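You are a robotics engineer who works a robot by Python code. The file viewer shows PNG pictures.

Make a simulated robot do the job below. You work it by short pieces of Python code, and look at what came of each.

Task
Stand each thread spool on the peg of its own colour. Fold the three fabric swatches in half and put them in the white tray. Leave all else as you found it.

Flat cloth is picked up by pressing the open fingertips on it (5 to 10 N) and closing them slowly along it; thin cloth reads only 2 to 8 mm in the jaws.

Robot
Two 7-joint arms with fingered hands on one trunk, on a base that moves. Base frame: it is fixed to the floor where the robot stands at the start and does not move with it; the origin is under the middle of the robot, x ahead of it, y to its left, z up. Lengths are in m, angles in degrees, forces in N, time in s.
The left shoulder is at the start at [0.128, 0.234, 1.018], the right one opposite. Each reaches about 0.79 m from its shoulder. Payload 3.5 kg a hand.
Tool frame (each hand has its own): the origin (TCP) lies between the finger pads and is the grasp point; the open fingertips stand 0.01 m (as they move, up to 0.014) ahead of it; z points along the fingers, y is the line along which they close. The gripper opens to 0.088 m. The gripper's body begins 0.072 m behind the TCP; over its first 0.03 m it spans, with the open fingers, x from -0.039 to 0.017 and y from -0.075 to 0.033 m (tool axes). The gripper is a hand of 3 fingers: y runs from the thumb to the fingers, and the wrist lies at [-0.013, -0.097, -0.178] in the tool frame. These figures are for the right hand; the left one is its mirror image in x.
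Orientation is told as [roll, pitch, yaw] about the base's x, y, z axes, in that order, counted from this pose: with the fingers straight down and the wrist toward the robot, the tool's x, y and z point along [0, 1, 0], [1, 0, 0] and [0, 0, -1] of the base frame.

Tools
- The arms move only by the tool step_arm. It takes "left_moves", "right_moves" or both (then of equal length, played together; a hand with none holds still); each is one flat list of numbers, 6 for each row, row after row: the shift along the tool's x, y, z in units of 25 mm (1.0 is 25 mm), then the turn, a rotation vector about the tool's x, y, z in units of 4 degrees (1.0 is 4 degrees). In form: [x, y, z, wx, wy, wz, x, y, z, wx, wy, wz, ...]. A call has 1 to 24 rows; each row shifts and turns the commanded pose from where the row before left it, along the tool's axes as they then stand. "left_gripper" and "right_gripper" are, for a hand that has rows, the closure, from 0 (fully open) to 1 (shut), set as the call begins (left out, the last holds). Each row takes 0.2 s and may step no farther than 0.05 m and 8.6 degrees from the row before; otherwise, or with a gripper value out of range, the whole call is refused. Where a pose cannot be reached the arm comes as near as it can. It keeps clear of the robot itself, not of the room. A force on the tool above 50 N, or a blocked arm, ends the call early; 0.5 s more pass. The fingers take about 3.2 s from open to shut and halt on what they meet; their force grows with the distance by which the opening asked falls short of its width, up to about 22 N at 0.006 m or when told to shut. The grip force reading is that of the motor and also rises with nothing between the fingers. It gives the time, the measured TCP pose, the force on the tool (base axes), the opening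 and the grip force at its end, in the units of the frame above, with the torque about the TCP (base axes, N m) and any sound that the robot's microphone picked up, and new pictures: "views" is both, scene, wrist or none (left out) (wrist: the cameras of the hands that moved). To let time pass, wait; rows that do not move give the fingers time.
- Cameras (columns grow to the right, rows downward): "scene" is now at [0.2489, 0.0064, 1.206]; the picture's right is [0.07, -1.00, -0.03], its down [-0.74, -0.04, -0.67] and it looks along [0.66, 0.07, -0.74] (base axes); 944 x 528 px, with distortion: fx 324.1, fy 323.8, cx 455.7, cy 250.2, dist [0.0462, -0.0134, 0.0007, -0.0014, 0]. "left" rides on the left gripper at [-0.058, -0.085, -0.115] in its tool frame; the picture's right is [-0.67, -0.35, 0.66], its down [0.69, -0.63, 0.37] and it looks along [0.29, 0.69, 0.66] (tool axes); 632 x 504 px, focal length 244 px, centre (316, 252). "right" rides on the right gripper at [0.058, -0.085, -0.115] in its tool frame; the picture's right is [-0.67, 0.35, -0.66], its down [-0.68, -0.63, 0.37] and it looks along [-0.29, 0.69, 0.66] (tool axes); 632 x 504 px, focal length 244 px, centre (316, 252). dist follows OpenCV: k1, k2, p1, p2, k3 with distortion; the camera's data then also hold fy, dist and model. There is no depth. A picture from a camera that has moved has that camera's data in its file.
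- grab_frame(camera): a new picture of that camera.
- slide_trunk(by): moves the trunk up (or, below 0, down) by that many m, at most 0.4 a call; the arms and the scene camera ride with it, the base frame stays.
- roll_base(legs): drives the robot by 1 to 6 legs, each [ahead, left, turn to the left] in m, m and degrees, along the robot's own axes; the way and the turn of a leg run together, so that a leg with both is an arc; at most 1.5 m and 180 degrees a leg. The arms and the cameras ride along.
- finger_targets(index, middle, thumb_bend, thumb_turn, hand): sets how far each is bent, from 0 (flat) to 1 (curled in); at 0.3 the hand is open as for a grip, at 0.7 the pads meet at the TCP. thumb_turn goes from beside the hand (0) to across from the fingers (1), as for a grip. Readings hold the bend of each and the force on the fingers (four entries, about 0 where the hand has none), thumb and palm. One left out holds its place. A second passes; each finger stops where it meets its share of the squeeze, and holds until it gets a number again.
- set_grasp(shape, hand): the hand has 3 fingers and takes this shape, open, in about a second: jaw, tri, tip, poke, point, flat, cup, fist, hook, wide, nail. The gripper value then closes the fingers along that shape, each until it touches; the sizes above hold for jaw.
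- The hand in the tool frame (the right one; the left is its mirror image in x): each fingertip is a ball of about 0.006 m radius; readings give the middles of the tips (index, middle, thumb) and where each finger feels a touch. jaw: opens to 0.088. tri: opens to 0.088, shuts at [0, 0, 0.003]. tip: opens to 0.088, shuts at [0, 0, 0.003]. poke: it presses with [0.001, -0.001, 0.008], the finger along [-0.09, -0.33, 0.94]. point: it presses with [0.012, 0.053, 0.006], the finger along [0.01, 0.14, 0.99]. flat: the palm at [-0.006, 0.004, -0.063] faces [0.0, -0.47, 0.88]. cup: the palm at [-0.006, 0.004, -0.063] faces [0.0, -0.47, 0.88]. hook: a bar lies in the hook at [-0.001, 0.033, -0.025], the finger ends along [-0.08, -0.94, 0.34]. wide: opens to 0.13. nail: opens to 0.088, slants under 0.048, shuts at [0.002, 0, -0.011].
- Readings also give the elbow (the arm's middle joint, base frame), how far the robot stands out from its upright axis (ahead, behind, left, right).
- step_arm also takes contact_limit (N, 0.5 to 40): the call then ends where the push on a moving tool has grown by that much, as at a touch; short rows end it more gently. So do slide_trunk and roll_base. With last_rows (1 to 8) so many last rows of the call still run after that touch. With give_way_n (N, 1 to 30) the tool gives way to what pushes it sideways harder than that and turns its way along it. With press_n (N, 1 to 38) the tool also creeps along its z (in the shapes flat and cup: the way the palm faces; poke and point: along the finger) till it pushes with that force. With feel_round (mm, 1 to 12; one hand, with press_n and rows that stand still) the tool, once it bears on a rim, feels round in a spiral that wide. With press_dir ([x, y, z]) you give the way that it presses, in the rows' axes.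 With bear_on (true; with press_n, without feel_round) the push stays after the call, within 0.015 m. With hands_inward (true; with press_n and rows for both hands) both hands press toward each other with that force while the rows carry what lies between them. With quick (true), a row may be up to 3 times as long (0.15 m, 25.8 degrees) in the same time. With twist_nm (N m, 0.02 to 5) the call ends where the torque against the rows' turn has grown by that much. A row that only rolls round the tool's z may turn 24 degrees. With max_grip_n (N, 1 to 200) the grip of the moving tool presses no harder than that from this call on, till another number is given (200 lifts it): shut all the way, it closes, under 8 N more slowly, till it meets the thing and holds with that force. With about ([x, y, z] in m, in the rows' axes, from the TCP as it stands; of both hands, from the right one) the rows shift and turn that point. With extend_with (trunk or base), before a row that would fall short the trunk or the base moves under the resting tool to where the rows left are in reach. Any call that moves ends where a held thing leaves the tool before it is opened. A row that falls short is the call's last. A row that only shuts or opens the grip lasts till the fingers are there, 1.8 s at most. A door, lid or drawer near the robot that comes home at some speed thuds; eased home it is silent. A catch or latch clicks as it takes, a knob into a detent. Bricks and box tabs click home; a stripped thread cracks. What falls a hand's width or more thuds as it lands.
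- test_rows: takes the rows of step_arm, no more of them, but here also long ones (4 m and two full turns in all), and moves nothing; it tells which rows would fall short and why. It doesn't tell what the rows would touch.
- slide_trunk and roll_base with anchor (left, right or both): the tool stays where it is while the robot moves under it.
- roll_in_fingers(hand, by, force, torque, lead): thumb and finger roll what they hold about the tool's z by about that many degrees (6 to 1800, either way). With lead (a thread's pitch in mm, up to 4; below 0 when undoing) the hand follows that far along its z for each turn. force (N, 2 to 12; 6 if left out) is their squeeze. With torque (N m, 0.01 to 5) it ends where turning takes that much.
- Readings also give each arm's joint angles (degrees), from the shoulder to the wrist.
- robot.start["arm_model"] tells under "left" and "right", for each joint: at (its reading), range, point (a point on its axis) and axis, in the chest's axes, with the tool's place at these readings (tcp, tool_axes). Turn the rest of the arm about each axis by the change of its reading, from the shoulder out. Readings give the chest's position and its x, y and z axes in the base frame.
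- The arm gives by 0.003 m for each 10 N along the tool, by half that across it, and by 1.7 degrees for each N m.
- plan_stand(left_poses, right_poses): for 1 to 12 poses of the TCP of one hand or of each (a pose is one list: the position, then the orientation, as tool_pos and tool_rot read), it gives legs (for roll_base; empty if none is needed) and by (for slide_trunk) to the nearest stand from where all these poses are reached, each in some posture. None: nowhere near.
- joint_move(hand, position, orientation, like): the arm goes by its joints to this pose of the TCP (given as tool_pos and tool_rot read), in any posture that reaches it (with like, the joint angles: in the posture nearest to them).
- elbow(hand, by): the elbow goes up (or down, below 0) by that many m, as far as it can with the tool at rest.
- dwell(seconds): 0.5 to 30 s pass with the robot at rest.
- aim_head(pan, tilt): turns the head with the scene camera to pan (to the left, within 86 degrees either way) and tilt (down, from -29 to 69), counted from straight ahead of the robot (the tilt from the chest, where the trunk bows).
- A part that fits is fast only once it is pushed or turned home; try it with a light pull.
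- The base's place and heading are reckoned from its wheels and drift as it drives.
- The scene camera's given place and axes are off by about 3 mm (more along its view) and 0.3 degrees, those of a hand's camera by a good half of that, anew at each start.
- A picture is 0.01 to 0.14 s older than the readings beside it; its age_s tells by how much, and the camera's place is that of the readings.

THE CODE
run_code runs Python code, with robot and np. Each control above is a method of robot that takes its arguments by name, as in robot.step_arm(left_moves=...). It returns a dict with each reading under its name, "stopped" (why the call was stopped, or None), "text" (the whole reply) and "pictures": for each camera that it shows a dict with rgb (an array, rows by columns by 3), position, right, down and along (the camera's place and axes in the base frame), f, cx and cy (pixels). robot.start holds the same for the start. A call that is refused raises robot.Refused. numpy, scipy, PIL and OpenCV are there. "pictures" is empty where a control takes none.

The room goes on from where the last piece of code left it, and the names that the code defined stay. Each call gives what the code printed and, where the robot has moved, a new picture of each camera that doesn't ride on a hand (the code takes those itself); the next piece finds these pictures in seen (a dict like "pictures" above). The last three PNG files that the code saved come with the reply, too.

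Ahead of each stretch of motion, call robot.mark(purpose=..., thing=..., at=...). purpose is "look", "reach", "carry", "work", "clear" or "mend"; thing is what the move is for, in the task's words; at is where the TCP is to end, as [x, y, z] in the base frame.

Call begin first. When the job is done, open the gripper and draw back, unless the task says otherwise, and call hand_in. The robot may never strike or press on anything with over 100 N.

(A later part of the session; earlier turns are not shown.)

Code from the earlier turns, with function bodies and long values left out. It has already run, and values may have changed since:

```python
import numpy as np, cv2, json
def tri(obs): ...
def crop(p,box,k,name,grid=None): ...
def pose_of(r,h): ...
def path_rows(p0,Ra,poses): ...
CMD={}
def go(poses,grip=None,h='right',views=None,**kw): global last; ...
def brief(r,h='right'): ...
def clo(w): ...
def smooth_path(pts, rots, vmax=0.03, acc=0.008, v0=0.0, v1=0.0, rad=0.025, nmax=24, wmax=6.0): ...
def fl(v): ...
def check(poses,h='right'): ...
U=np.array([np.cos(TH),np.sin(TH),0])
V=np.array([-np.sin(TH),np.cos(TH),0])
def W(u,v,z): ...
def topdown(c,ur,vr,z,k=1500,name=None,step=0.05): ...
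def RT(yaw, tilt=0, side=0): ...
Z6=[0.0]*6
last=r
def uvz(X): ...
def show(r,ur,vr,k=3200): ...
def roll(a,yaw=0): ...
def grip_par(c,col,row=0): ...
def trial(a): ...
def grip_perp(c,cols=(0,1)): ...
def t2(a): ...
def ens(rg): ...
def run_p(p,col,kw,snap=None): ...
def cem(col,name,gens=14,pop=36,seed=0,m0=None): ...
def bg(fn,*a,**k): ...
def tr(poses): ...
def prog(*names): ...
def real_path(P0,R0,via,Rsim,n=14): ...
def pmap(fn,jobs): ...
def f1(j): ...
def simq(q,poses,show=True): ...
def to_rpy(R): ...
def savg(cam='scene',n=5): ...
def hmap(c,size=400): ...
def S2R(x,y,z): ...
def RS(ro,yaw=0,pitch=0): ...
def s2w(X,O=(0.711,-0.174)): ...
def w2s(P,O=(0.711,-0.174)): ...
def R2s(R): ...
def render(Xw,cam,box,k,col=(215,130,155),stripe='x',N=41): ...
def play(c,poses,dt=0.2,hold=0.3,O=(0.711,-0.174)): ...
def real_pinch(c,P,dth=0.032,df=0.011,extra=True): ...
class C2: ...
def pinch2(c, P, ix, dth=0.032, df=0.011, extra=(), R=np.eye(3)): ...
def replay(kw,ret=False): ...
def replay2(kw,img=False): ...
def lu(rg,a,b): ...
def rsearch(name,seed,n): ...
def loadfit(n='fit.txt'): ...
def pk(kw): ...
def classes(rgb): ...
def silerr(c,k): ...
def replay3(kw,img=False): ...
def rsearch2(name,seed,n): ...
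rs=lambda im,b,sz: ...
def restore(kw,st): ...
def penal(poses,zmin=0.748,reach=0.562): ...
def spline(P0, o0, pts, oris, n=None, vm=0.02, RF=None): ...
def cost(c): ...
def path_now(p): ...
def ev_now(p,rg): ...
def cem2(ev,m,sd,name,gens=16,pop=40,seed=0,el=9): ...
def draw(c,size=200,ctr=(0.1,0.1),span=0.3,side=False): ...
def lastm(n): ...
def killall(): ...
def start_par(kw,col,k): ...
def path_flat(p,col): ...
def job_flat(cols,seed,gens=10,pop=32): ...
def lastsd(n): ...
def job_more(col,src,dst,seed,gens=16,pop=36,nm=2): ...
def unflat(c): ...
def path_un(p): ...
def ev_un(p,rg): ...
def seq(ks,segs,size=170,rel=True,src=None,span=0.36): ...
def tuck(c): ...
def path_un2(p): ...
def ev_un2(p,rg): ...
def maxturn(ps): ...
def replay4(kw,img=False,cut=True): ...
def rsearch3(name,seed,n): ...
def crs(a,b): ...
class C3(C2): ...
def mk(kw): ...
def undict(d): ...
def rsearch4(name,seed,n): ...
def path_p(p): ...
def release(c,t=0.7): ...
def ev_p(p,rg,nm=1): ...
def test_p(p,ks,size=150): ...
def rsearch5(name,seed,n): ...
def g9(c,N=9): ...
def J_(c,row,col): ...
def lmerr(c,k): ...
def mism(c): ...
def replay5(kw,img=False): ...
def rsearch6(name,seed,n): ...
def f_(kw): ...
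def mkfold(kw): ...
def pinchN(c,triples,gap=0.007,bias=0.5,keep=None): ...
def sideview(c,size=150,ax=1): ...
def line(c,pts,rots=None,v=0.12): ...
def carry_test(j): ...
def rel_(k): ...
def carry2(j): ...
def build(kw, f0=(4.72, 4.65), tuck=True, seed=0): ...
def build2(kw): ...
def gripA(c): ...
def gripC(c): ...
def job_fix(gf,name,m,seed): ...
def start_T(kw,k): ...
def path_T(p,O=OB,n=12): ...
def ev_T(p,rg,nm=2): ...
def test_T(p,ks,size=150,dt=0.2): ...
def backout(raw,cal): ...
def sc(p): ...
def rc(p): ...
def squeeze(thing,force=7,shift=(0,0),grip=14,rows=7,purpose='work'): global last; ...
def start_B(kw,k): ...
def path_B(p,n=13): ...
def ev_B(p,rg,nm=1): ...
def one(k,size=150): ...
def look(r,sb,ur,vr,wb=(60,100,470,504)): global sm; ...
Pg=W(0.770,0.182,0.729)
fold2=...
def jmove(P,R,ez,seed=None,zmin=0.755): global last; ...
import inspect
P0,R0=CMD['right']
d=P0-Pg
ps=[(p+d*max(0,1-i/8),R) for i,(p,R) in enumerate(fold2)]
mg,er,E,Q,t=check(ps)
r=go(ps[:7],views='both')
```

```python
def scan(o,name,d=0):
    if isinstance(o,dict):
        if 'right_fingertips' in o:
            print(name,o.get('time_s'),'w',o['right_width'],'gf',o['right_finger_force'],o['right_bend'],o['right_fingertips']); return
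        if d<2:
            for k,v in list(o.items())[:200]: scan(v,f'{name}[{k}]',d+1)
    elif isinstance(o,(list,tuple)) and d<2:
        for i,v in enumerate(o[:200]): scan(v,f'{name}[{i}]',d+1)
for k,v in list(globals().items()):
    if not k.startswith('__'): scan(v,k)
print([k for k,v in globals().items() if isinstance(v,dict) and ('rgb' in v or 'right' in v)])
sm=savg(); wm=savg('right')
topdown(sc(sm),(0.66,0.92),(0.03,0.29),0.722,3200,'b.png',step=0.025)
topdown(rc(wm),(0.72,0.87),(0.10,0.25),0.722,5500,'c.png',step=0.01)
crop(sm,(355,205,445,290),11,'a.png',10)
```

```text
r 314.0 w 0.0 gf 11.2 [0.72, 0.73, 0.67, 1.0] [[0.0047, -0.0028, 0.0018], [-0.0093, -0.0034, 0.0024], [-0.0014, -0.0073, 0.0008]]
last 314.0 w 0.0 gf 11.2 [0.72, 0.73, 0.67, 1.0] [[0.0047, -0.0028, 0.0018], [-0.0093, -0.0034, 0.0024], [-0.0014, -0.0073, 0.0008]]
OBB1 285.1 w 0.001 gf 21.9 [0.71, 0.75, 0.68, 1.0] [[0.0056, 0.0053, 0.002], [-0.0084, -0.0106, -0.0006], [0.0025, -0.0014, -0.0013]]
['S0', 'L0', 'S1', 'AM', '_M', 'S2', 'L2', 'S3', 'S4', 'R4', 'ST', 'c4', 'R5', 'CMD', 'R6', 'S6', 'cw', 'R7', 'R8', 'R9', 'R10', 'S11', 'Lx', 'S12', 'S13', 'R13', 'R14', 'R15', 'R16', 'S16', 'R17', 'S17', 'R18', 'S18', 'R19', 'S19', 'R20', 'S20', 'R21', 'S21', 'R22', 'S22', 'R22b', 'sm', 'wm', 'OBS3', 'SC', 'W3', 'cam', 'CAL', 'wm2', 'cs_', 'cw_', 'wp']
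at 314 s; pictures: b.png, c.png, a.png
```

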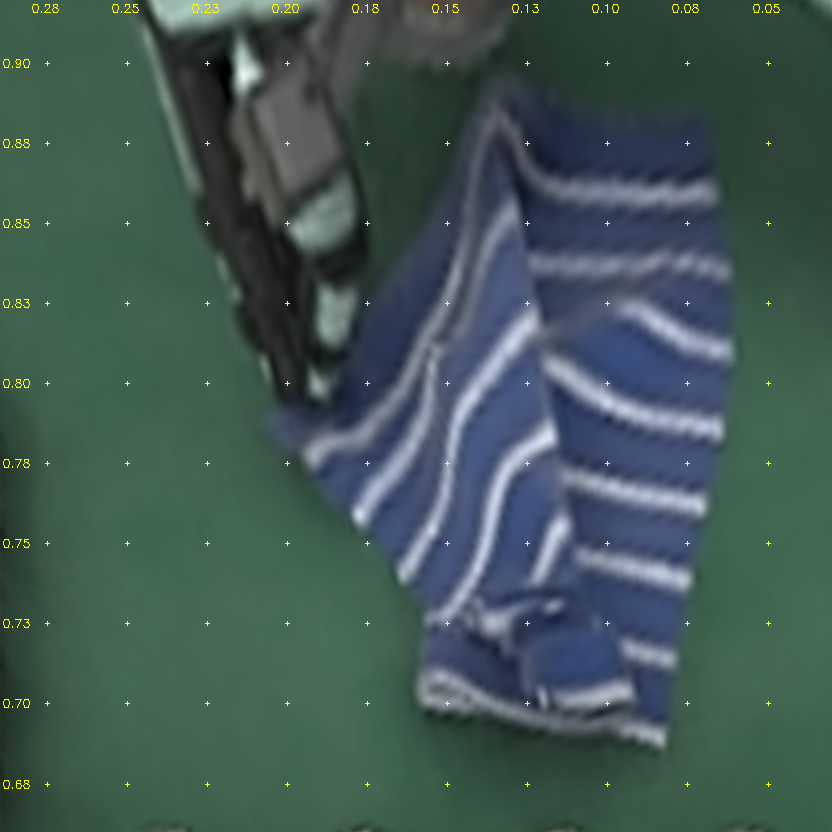

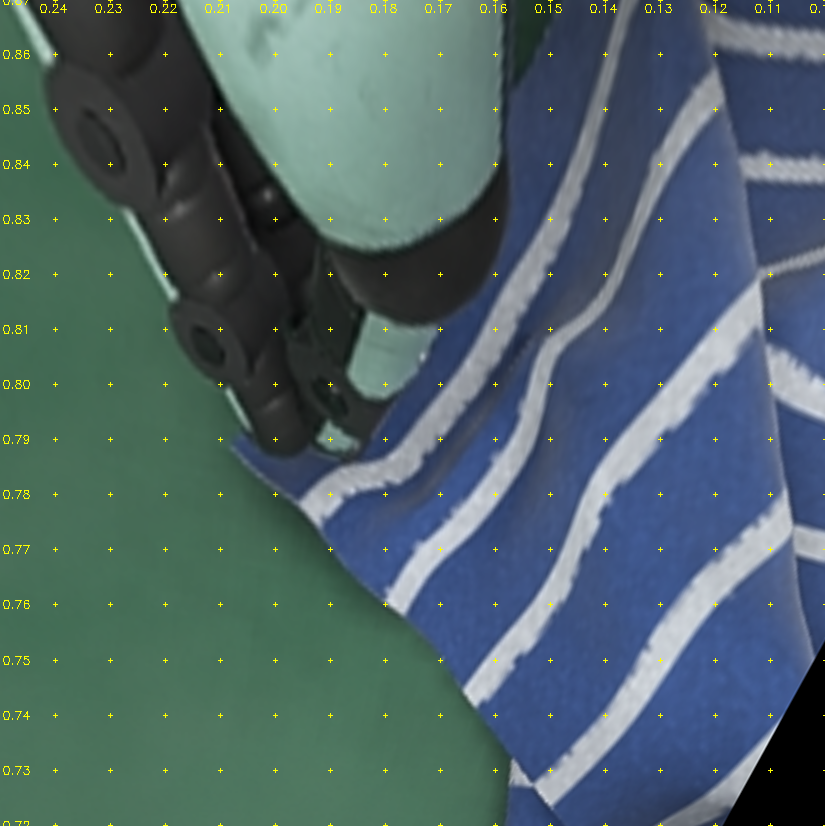

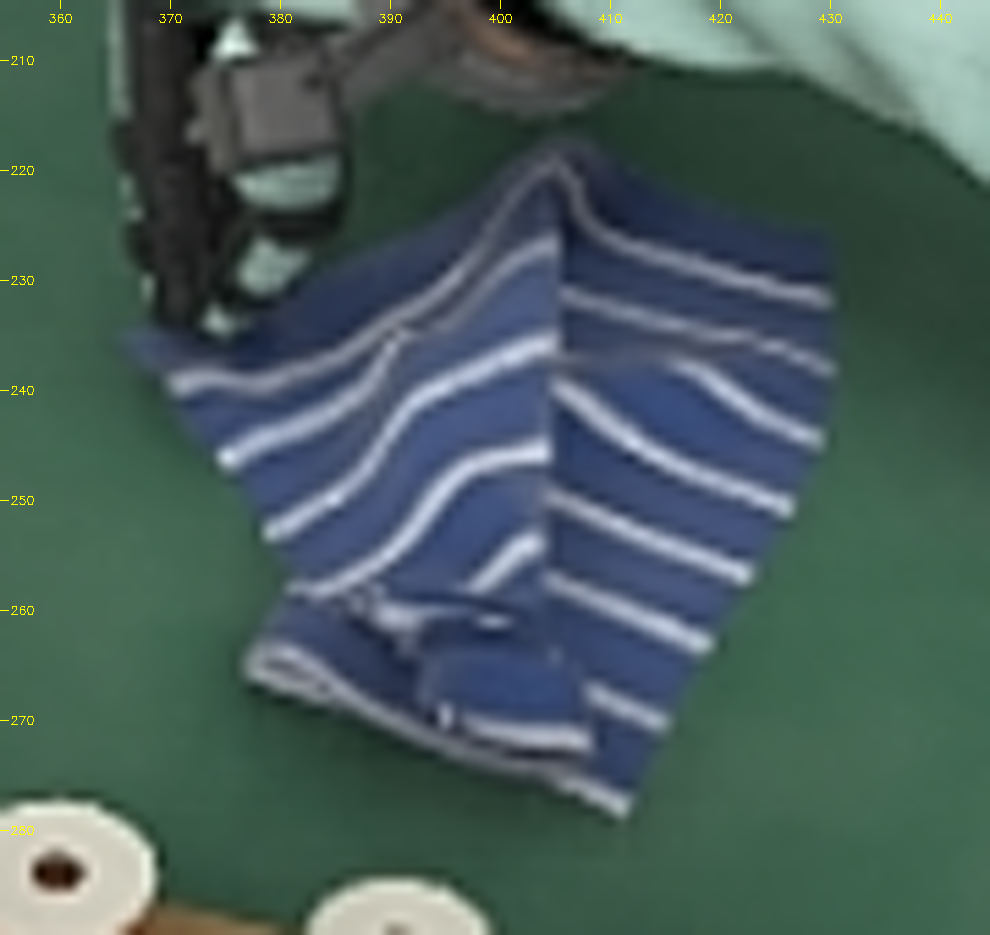

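```python
def tipsuv(P,R,w):
    return [np.round(uvz(P+R@np.array(t)),4) for t in ([0.005,w/2+0.0055,0.003],[-0.009,w/2+0.006,0.003],[0,-w/2-0.006,0.002])]
Pg=W(0.7715,0.1765,0.736); Rg=RT(41)
print(tipsuv(Pg,Rg,0.042))
P0,R0=CMD['right']
from scipy.spatial.transform import Rotation as Rot, Slerp
def lerp(P0,R0,P1,R1,ss,zs=None):
    sl=Slerp([0,1],Rot.from_matrix([R0,R1])); out=[]
    for i,s in enumerate(ss):
        p=P0+(P1-P0)*s
        if zs is not None: p=p.copy(); p[2]=P0[2]+(P1[2]-P0[2])*zs[i]
        out.append((p,sl(s).as_matrix()))
    return out
ps=lerp(P0,R0,Pg,Rg,[0.1,0.3,0.5,0.7,0.88,0.97,1,1],[0,0,0.05,0.15,0.35,0.6,0.85,1])
mg,er,E,Q,t=check(ps); print(mg,er,E[-1],Q[-1],t)
robot.mark(purpose='mend',thing='blue fabric swatch corner slipped: grip anew',at=fl(Pg))
r=go(ps,grip=clo(0.042),views='both'); brief(r)
show(r,(0.70,0.87),(0.08,0.25),k=4800)
```

```text
[array([0.7882, 0.1977, 0.733 ]), array([0.7978, 0.1874, 0.733 ]), array([0.7511, 0.1588, 0.734 ])]
54.277341489532034 1.4240597796759994e-07 [ 0.5956 -0.0843  0.9265] [ 31.0659  74.7425 -12.296   89.6315  73.1295 -68.1265  53.5347] every row is in reach
t 315.9 stop None pos [0.7427, 0.2712, 0.7365] [0.3, 0.1, 48.2] err [-0.8 -0.   0.5] F [-0.5, 1.4, -0.1] w 0.0396 gf 0.1 [0.0, 0.1, 0.0, 0.0, 0.0, 0.0] 
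   q [30.7, 74.9, -12.0, 89.9, 73.2, -67.7, 53.5] elb [0.595, -0.086, 0.927] tips [[0.005, 0.0267, 0.0033], [-0.0103, 0.0275, 0.0033], [-0.0005, -0.0276, 0.0033]]
at 316 s; pictures: scene, c.png, b.png, a.png
```

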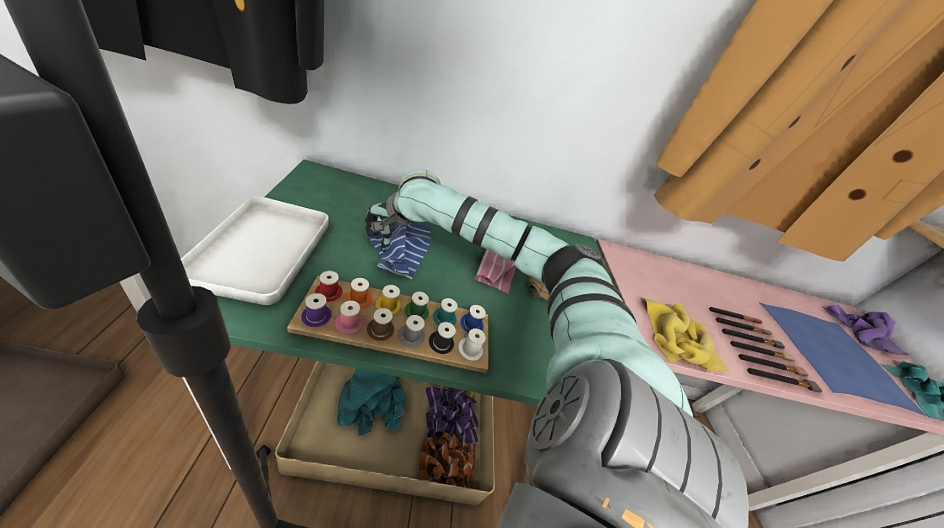

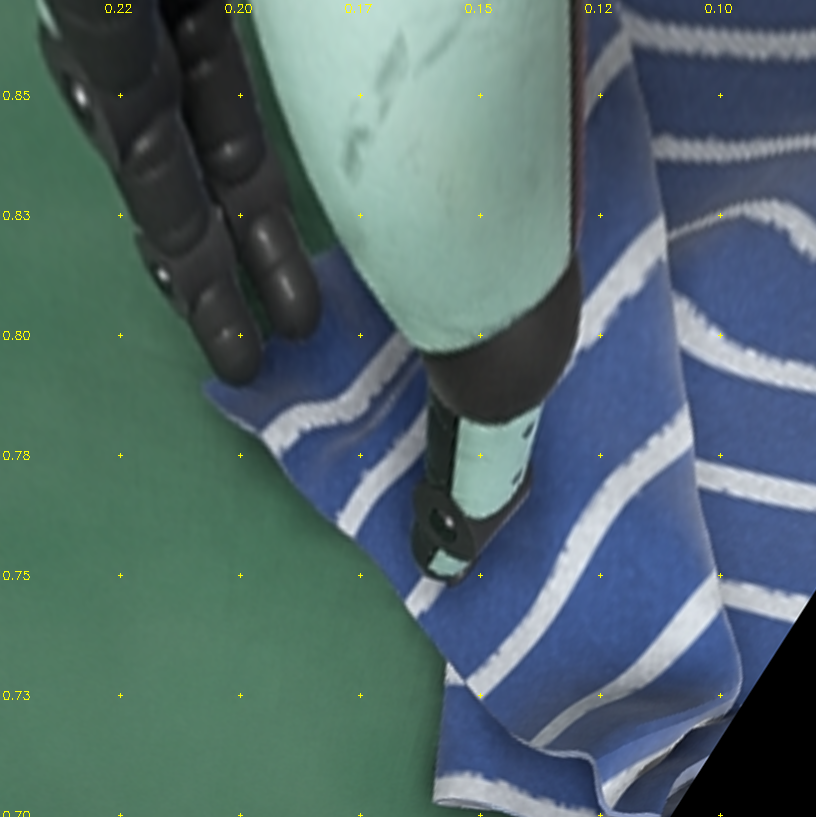

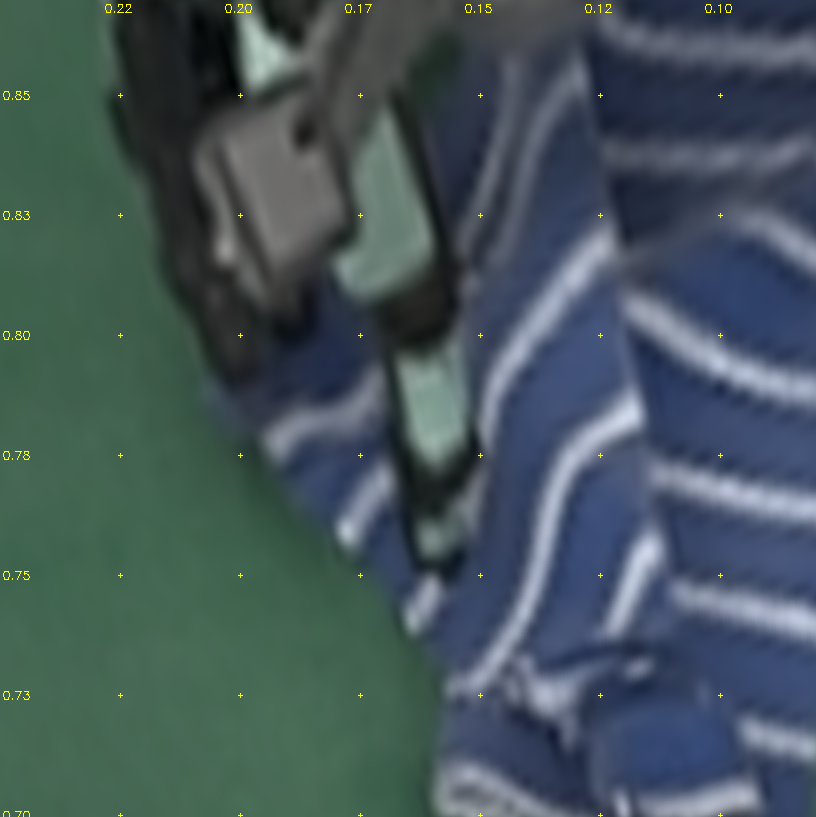

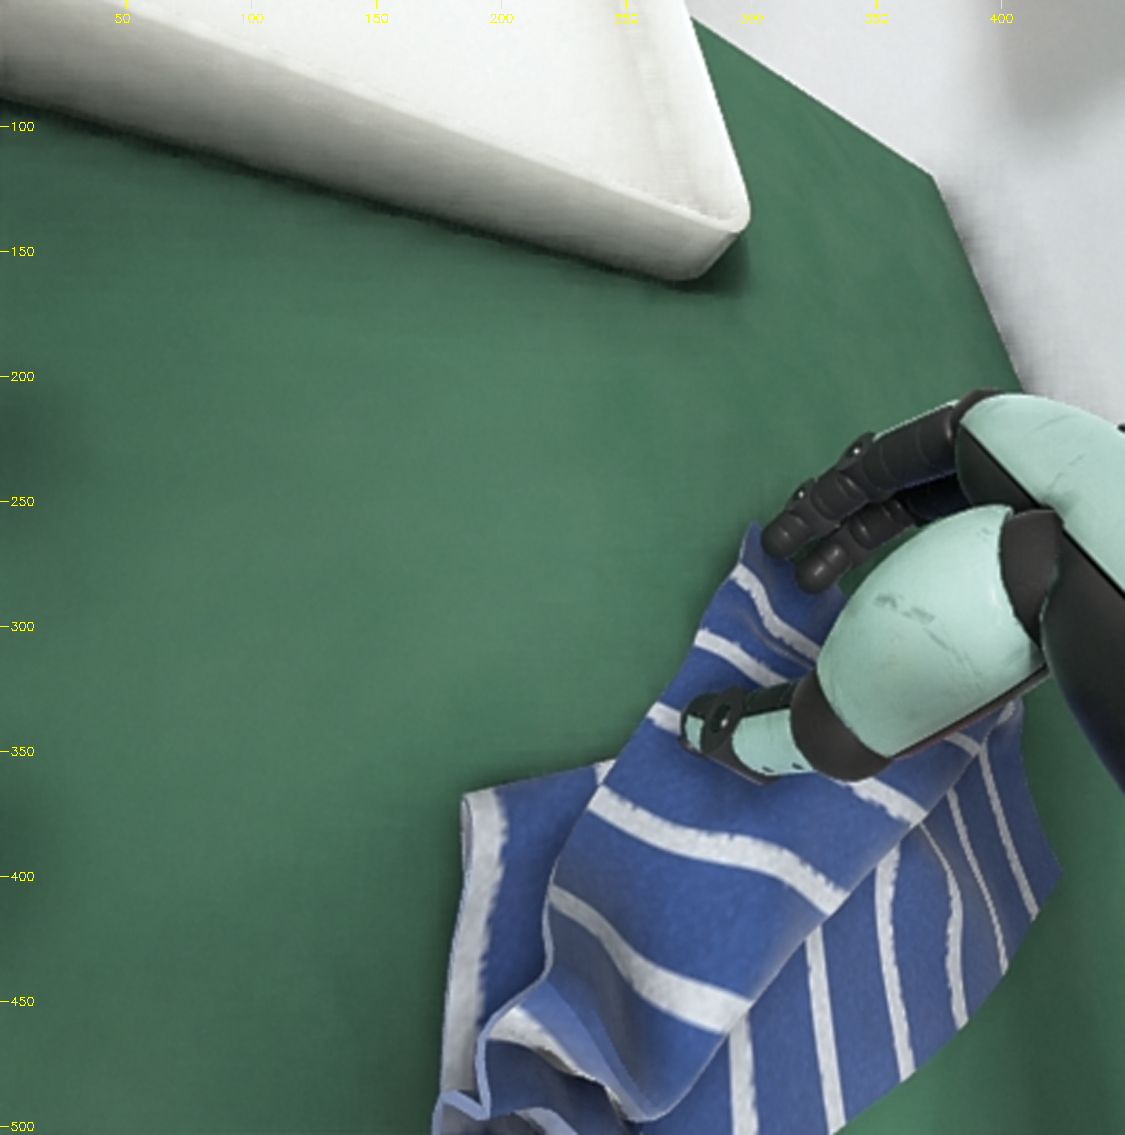

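```python
def squeeze2(thing,force=6,shift=(0,0),grip=14,rows=9,purpose='work',w=0.001,pre=3):
    global last
    P,R=CMD['right']; P2=P+shift[0]*U+shift[1]*V; robot.mark(purpose=purpose,thing='pinch '+thing,at=fl([P2[0],P2[1],0.729]))
    r=robot.step_arm(right_moves=path_rows(P,R,[(P2,R)])+Z6*(pre-1),press_n=force); last=r; z1=r['right_tool_pos'][2]; f1=r['right_contact_force']
    r=robot.step_arm(right_moves=Z6*rows,press_n=force,right_gripper=clo(w),max_grip_n=grip,views='both'); last=r
    CMD['right']=(pose_of(r,'right')[0]-[0,0,0.003*force/7],R); print('pressed at z',z1,f1); brief(r)
    return r
LOG=[]
r=squeeze2('blue fabric swatch',force=6,shift=(0.0,0.0),rows=9,w=0.001); LOG.append(r)
print(r['right_bend'])
show(r,(0.70,0.87),(0.08,0.25),k=4800); crop(r['pictures']['right'],(230,240,380,380),7,'a.png',10)
```

```text
pressed at z 0.7313 [1.2, 0.2, 3.6]
t 321.4 stop None pos [0.7434, 0.272, 0.7281] [0.2, -0.3, 48.2] err [0.  0.  2.6] F [1.9, 0.8, 5.5] w 0.0062 gf 14.1 [0.0, 0.1, 0.0, 0.0, 0.1, 0.1] 
   q [30.6, 73.8, -12.5, 89.0, 71.6, -66.5, 53.0] elb [0.594, -0.085, 0.921] tips [[0.0034, -0.0071, 0.0], [-0.0103, 0.0138, 0.0005], [-0.004, -0.0013, -0.001]]
[0.74, 0.65, 0.68, 1.0]
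at 321 s; pictures: scene, c.png, b.png, a.png
```

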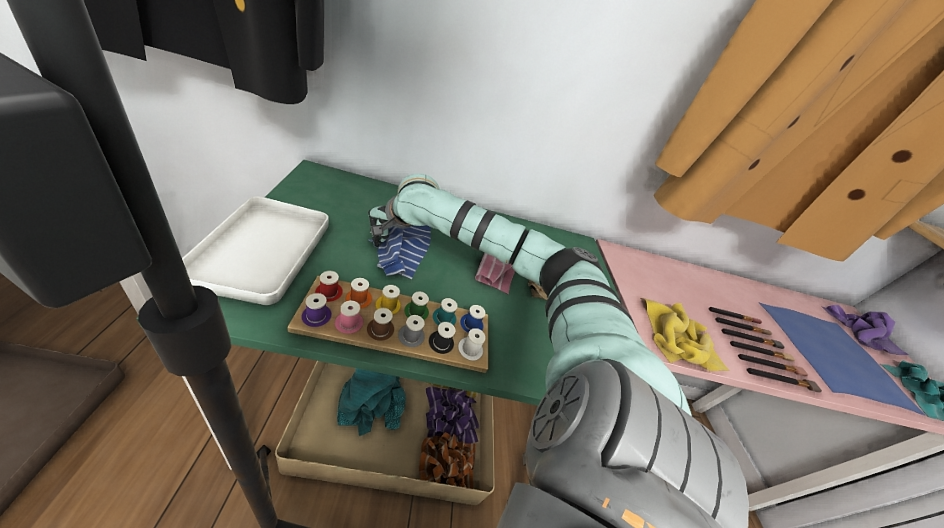

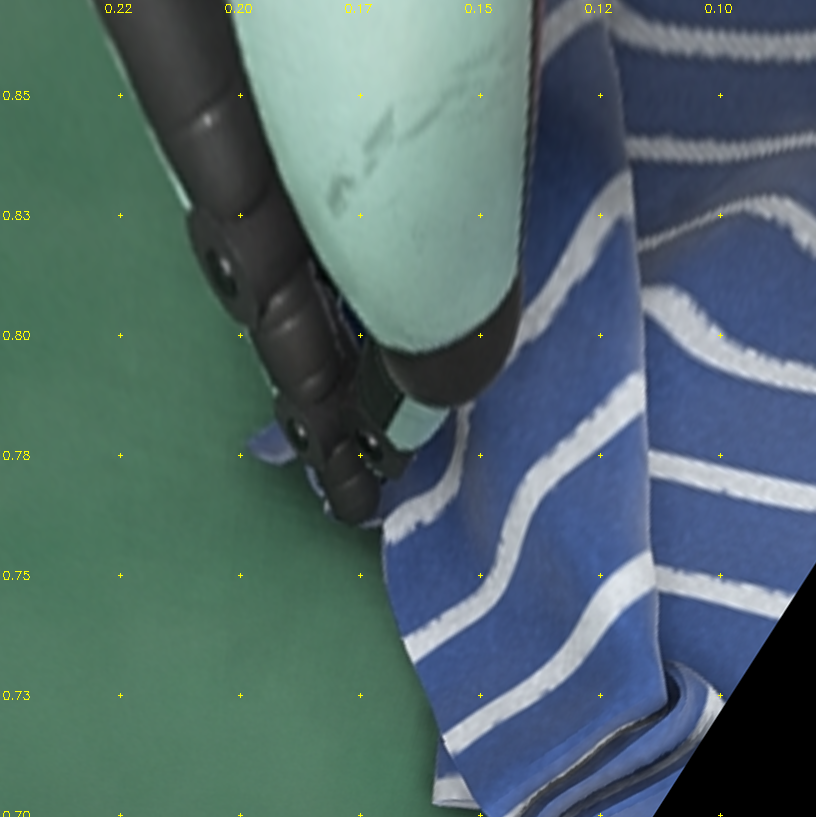

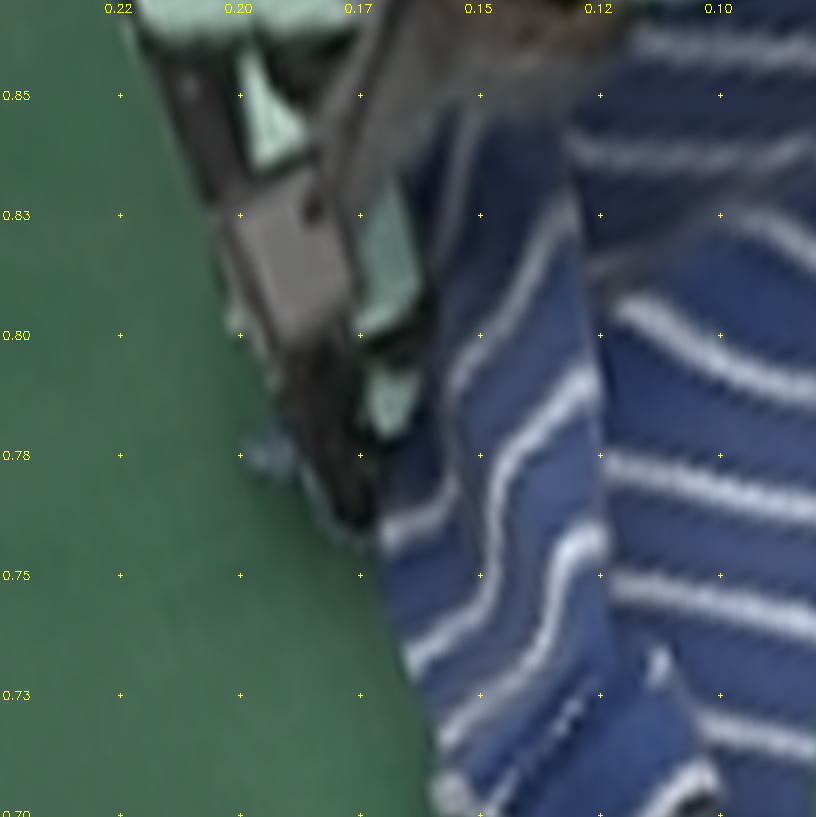

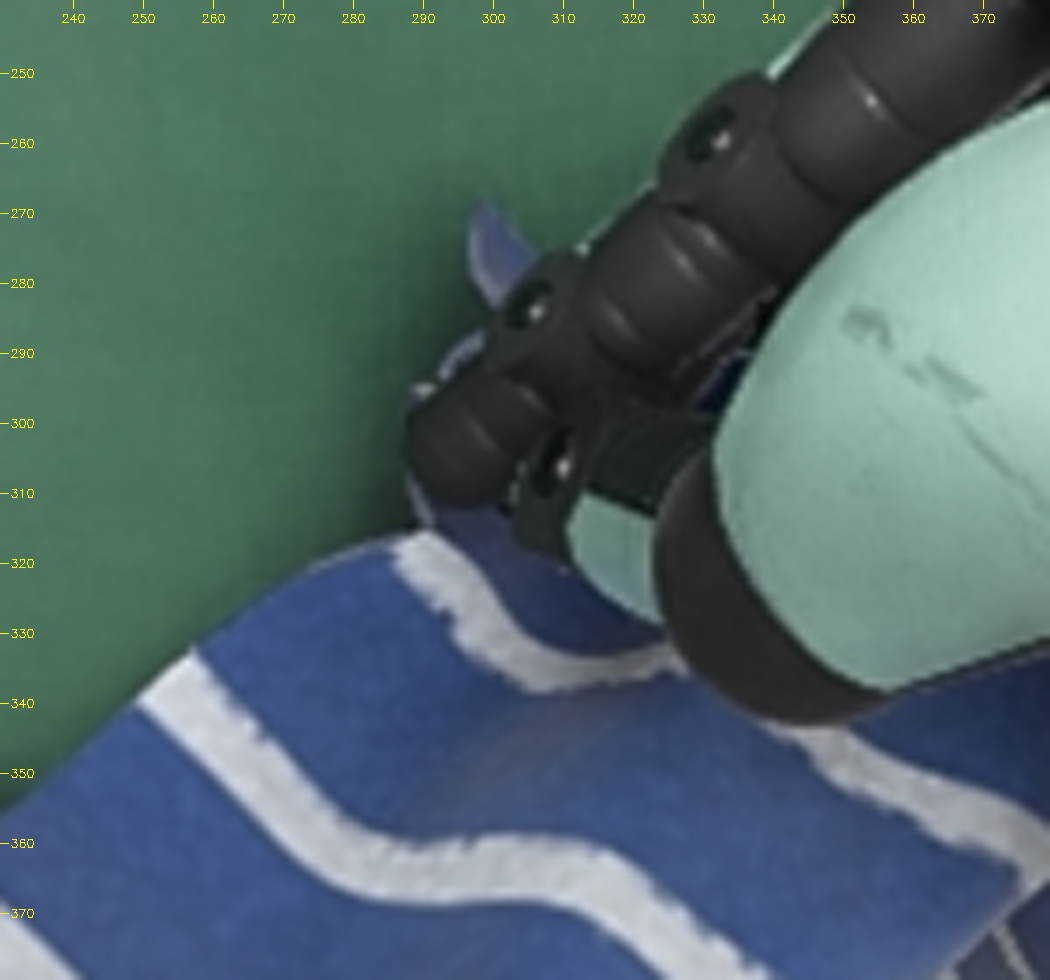

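```python
P0,R0=CMD['right']; print(uvz(P0))
Pe=W(0.868,0.162,0.812); Re=RS(35,0,-5)
ps=smooth_path([P0,W(0.780,0.186,0.745),W(0.805,0.195,0.772),W(0.850,0.188,0.798),Pe],[(0,R0),(0.1,R0),(1,Re)],vmax=0.06,acc=0.08)
print(len(ps),maxturn(ps))
for p,R in ps: print(np.round(uvz(p),3))
mg,er,E,Q,t=check(ps); print(mg,er,E[-1],Q[-1],t)
```

```text
[0.7715 0.1773 0.7255]
14 5.688041637667839
[0.772 0.178 0.727]
[0.775 0.18  0.732]
[0.779 0.184 0.741]
[0.786 0.188 0.751]
[0.795 0.191 0.761]
[0.805 0.193 0.77 ]
[0.816 0.193 0.778]
[0.827 0.192 0.785]
[0.839 0.189 0.792]
[0.849 0.183 0.798]
[0.858 0.176 0.804]
[0.864 0.168 0.809]
[0.867 0.164 0.811]
[0.868 0.162 0.812]
55.65616505475356 4.7574510729397776e-08 [ 0.5964 -0.0832  0.9322] [ 31.7323  74.3829   0.5779  73.372   78.4145 -62.6948  83.8442] every row is in reach
at 321 s; pictures: scene
```

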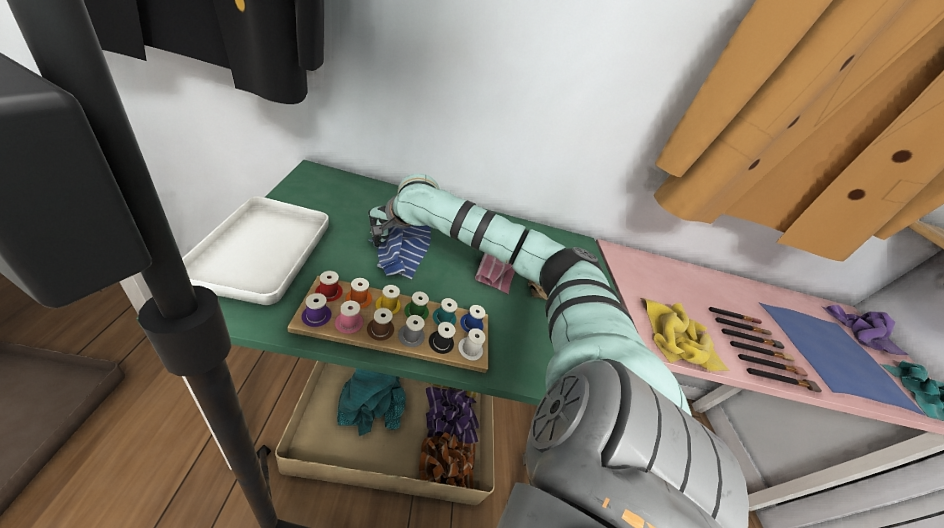

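```python
robot.mark(purpose='work',thing='fold blue fabric swatch in half',at=fl(Pe))
ps=smooth_path([P0,W(0.780,0.186,0.745),W(0.805,0.195,0.772),W(0.850,0.188,0.798),Pe],[(0,R0),(0.1,R0),(1,Re)],vmax=0.011,acc=0.002)
print(len(ps),maxturn(ps))
r=go(ps,views='both'); brief(r); LOG.append(r)
look(r,(355,180,465,290),(0.66,0.92),(0.03,0.29))
```

```text
19 4.46937101639386
t 325.7 stop None pos [0.8414, 0.2679, 0.8104] [35.2, 5.0, 7.2] err [ 0.3 -0.9 -1.6] F [0.0, -0.2, 0.1] w 0.0041 gf 13.9 [0.1, 0.0, 0.0, 0.0, 0.0, 0.0] 
   q [30.8, 74.4, 1.2, 74.0, 78.1, -62.1, 84.0] elb [0.596, -0.086, 0.931] tips [[0.0034, -0.0071, 0.0], [-0.009, 0.0118, 0.0015], [-0.0043, -0.0002, -0.0004]]
at 326 s; pictures: scene, b.png, a.png, c.png
```

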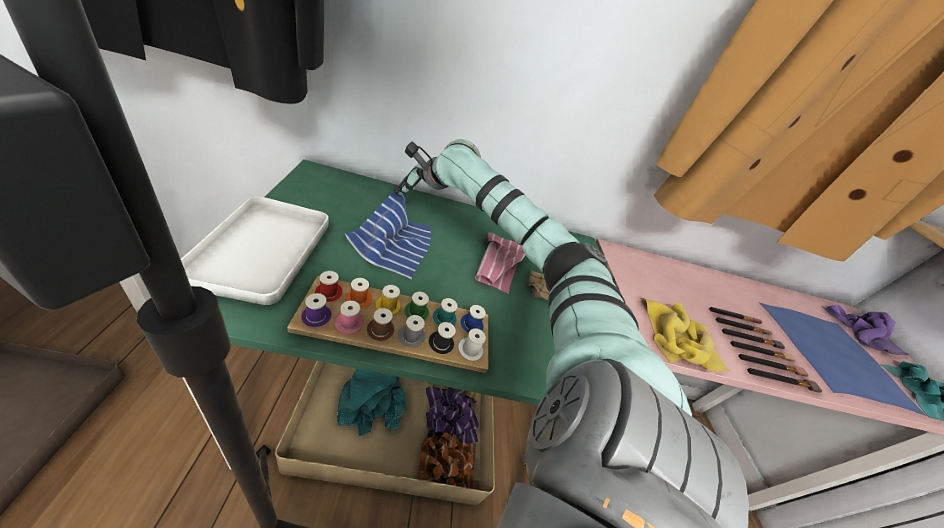

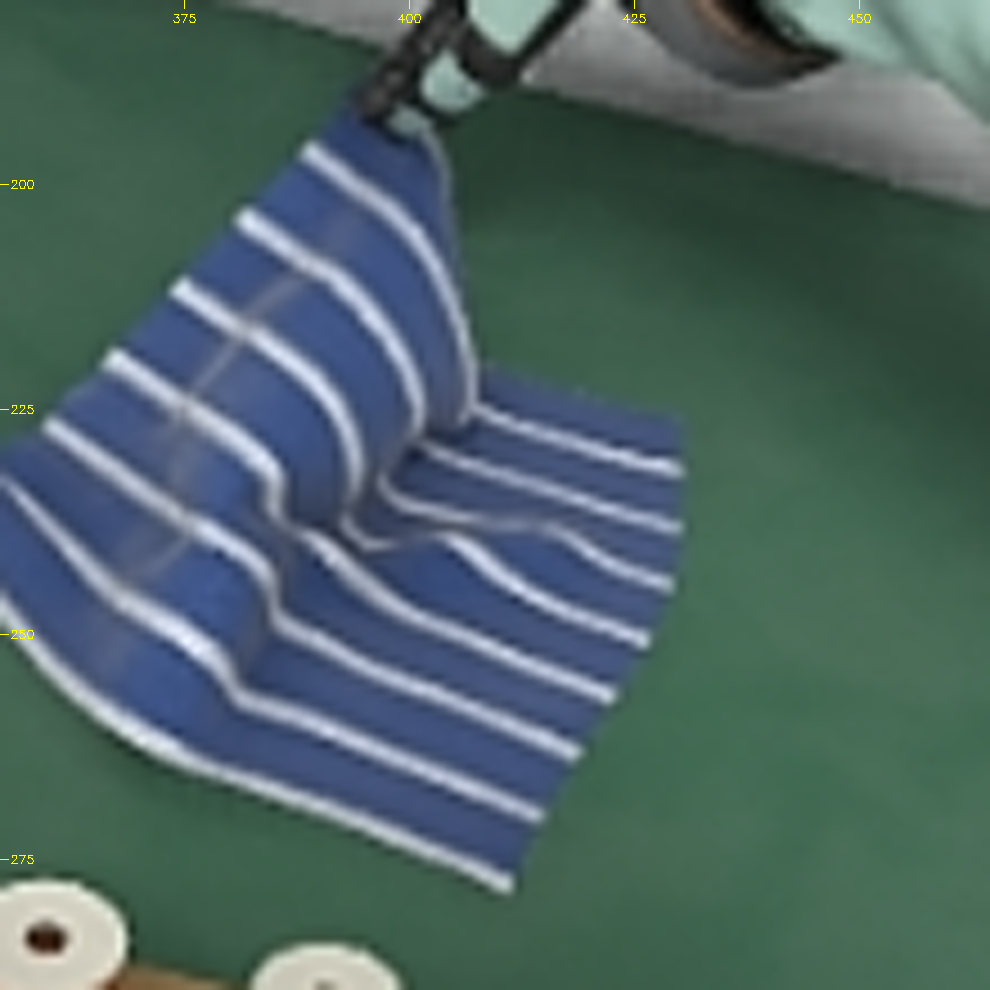

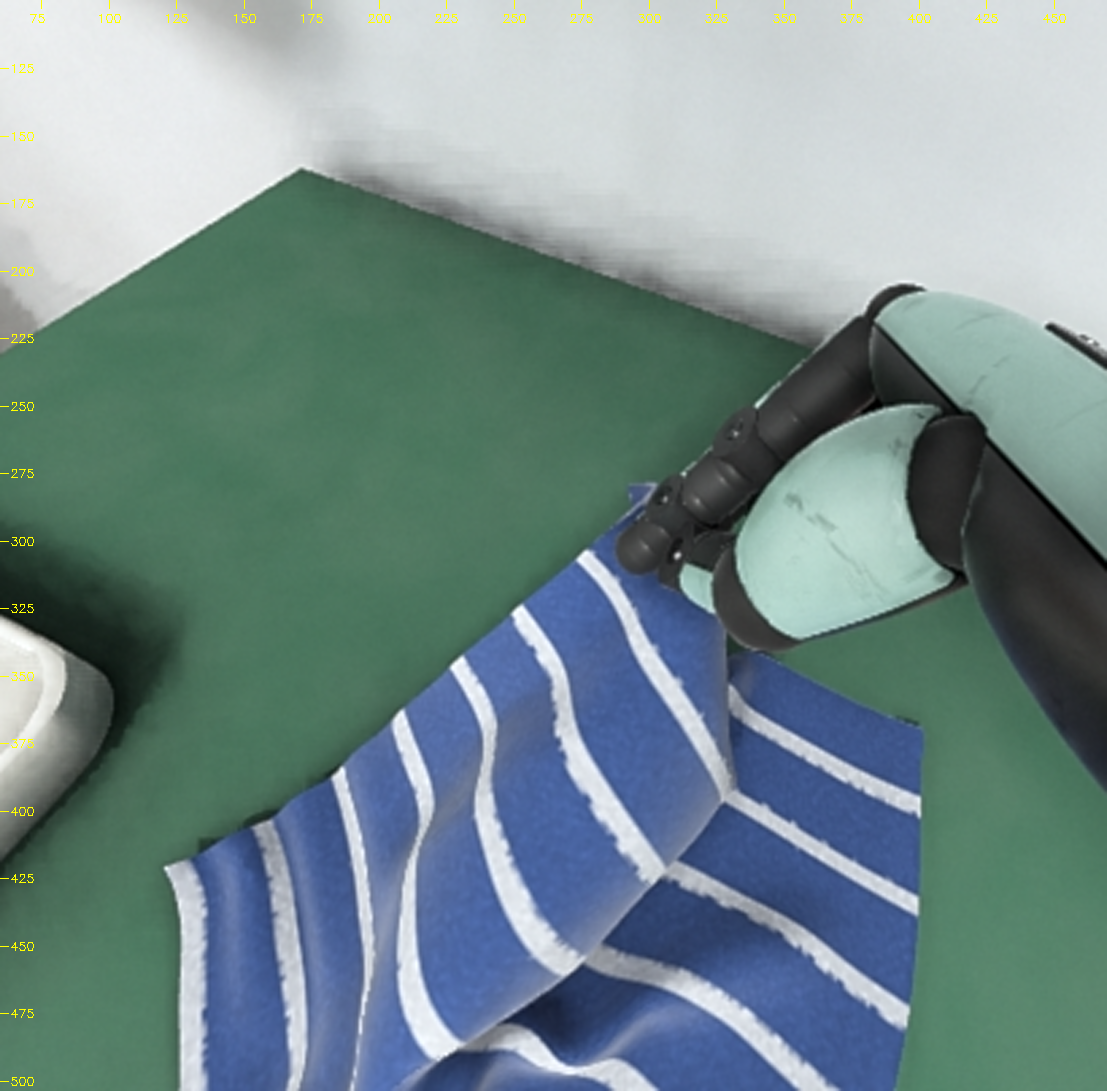

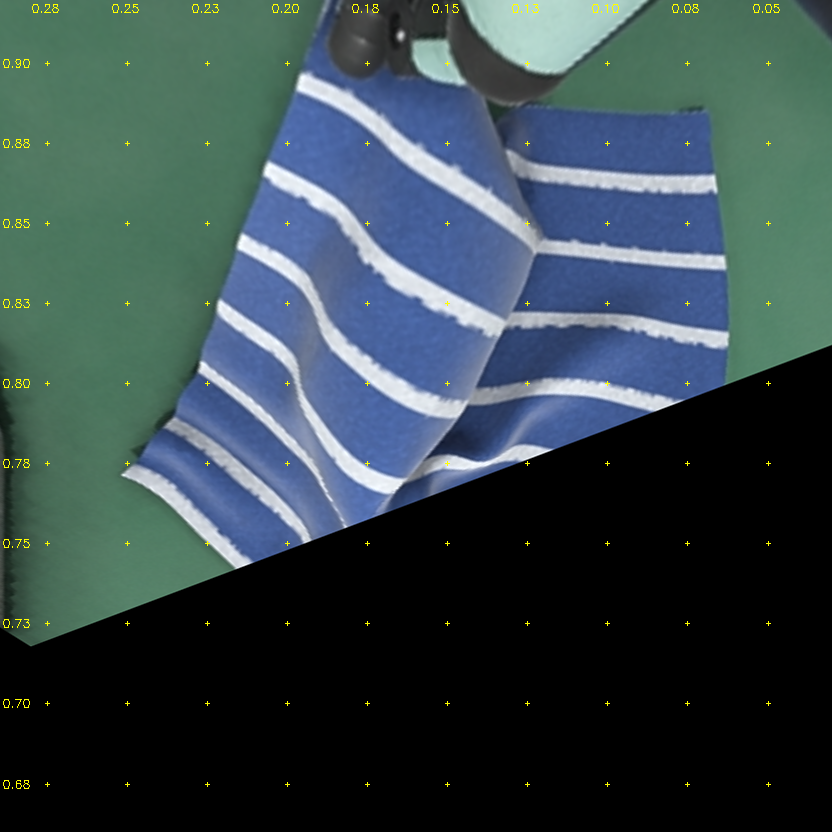

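```python
sm=savg(); wm=savg('right')
crop(sm,(335,170,445,290),8.5,'b.png',10)
crop(wm,(100,250,420,504),3.6,'a.png',20)
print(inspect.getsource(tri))
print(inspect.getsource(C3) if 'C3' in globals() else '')
```

```text
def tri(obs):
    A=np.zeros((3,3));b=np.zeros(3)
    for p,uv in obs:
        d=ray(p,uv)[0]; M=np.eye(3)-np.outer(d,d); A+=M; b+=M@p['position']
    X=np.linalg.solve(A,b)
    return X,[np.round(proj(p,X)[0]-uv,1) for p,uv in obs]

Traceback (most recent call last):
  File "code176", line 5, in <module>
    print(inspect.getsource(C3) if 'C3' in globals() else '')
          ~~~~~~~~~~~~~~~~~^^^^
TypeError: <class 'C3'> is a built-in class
at 326 s; pictures: b.png, a.png
```

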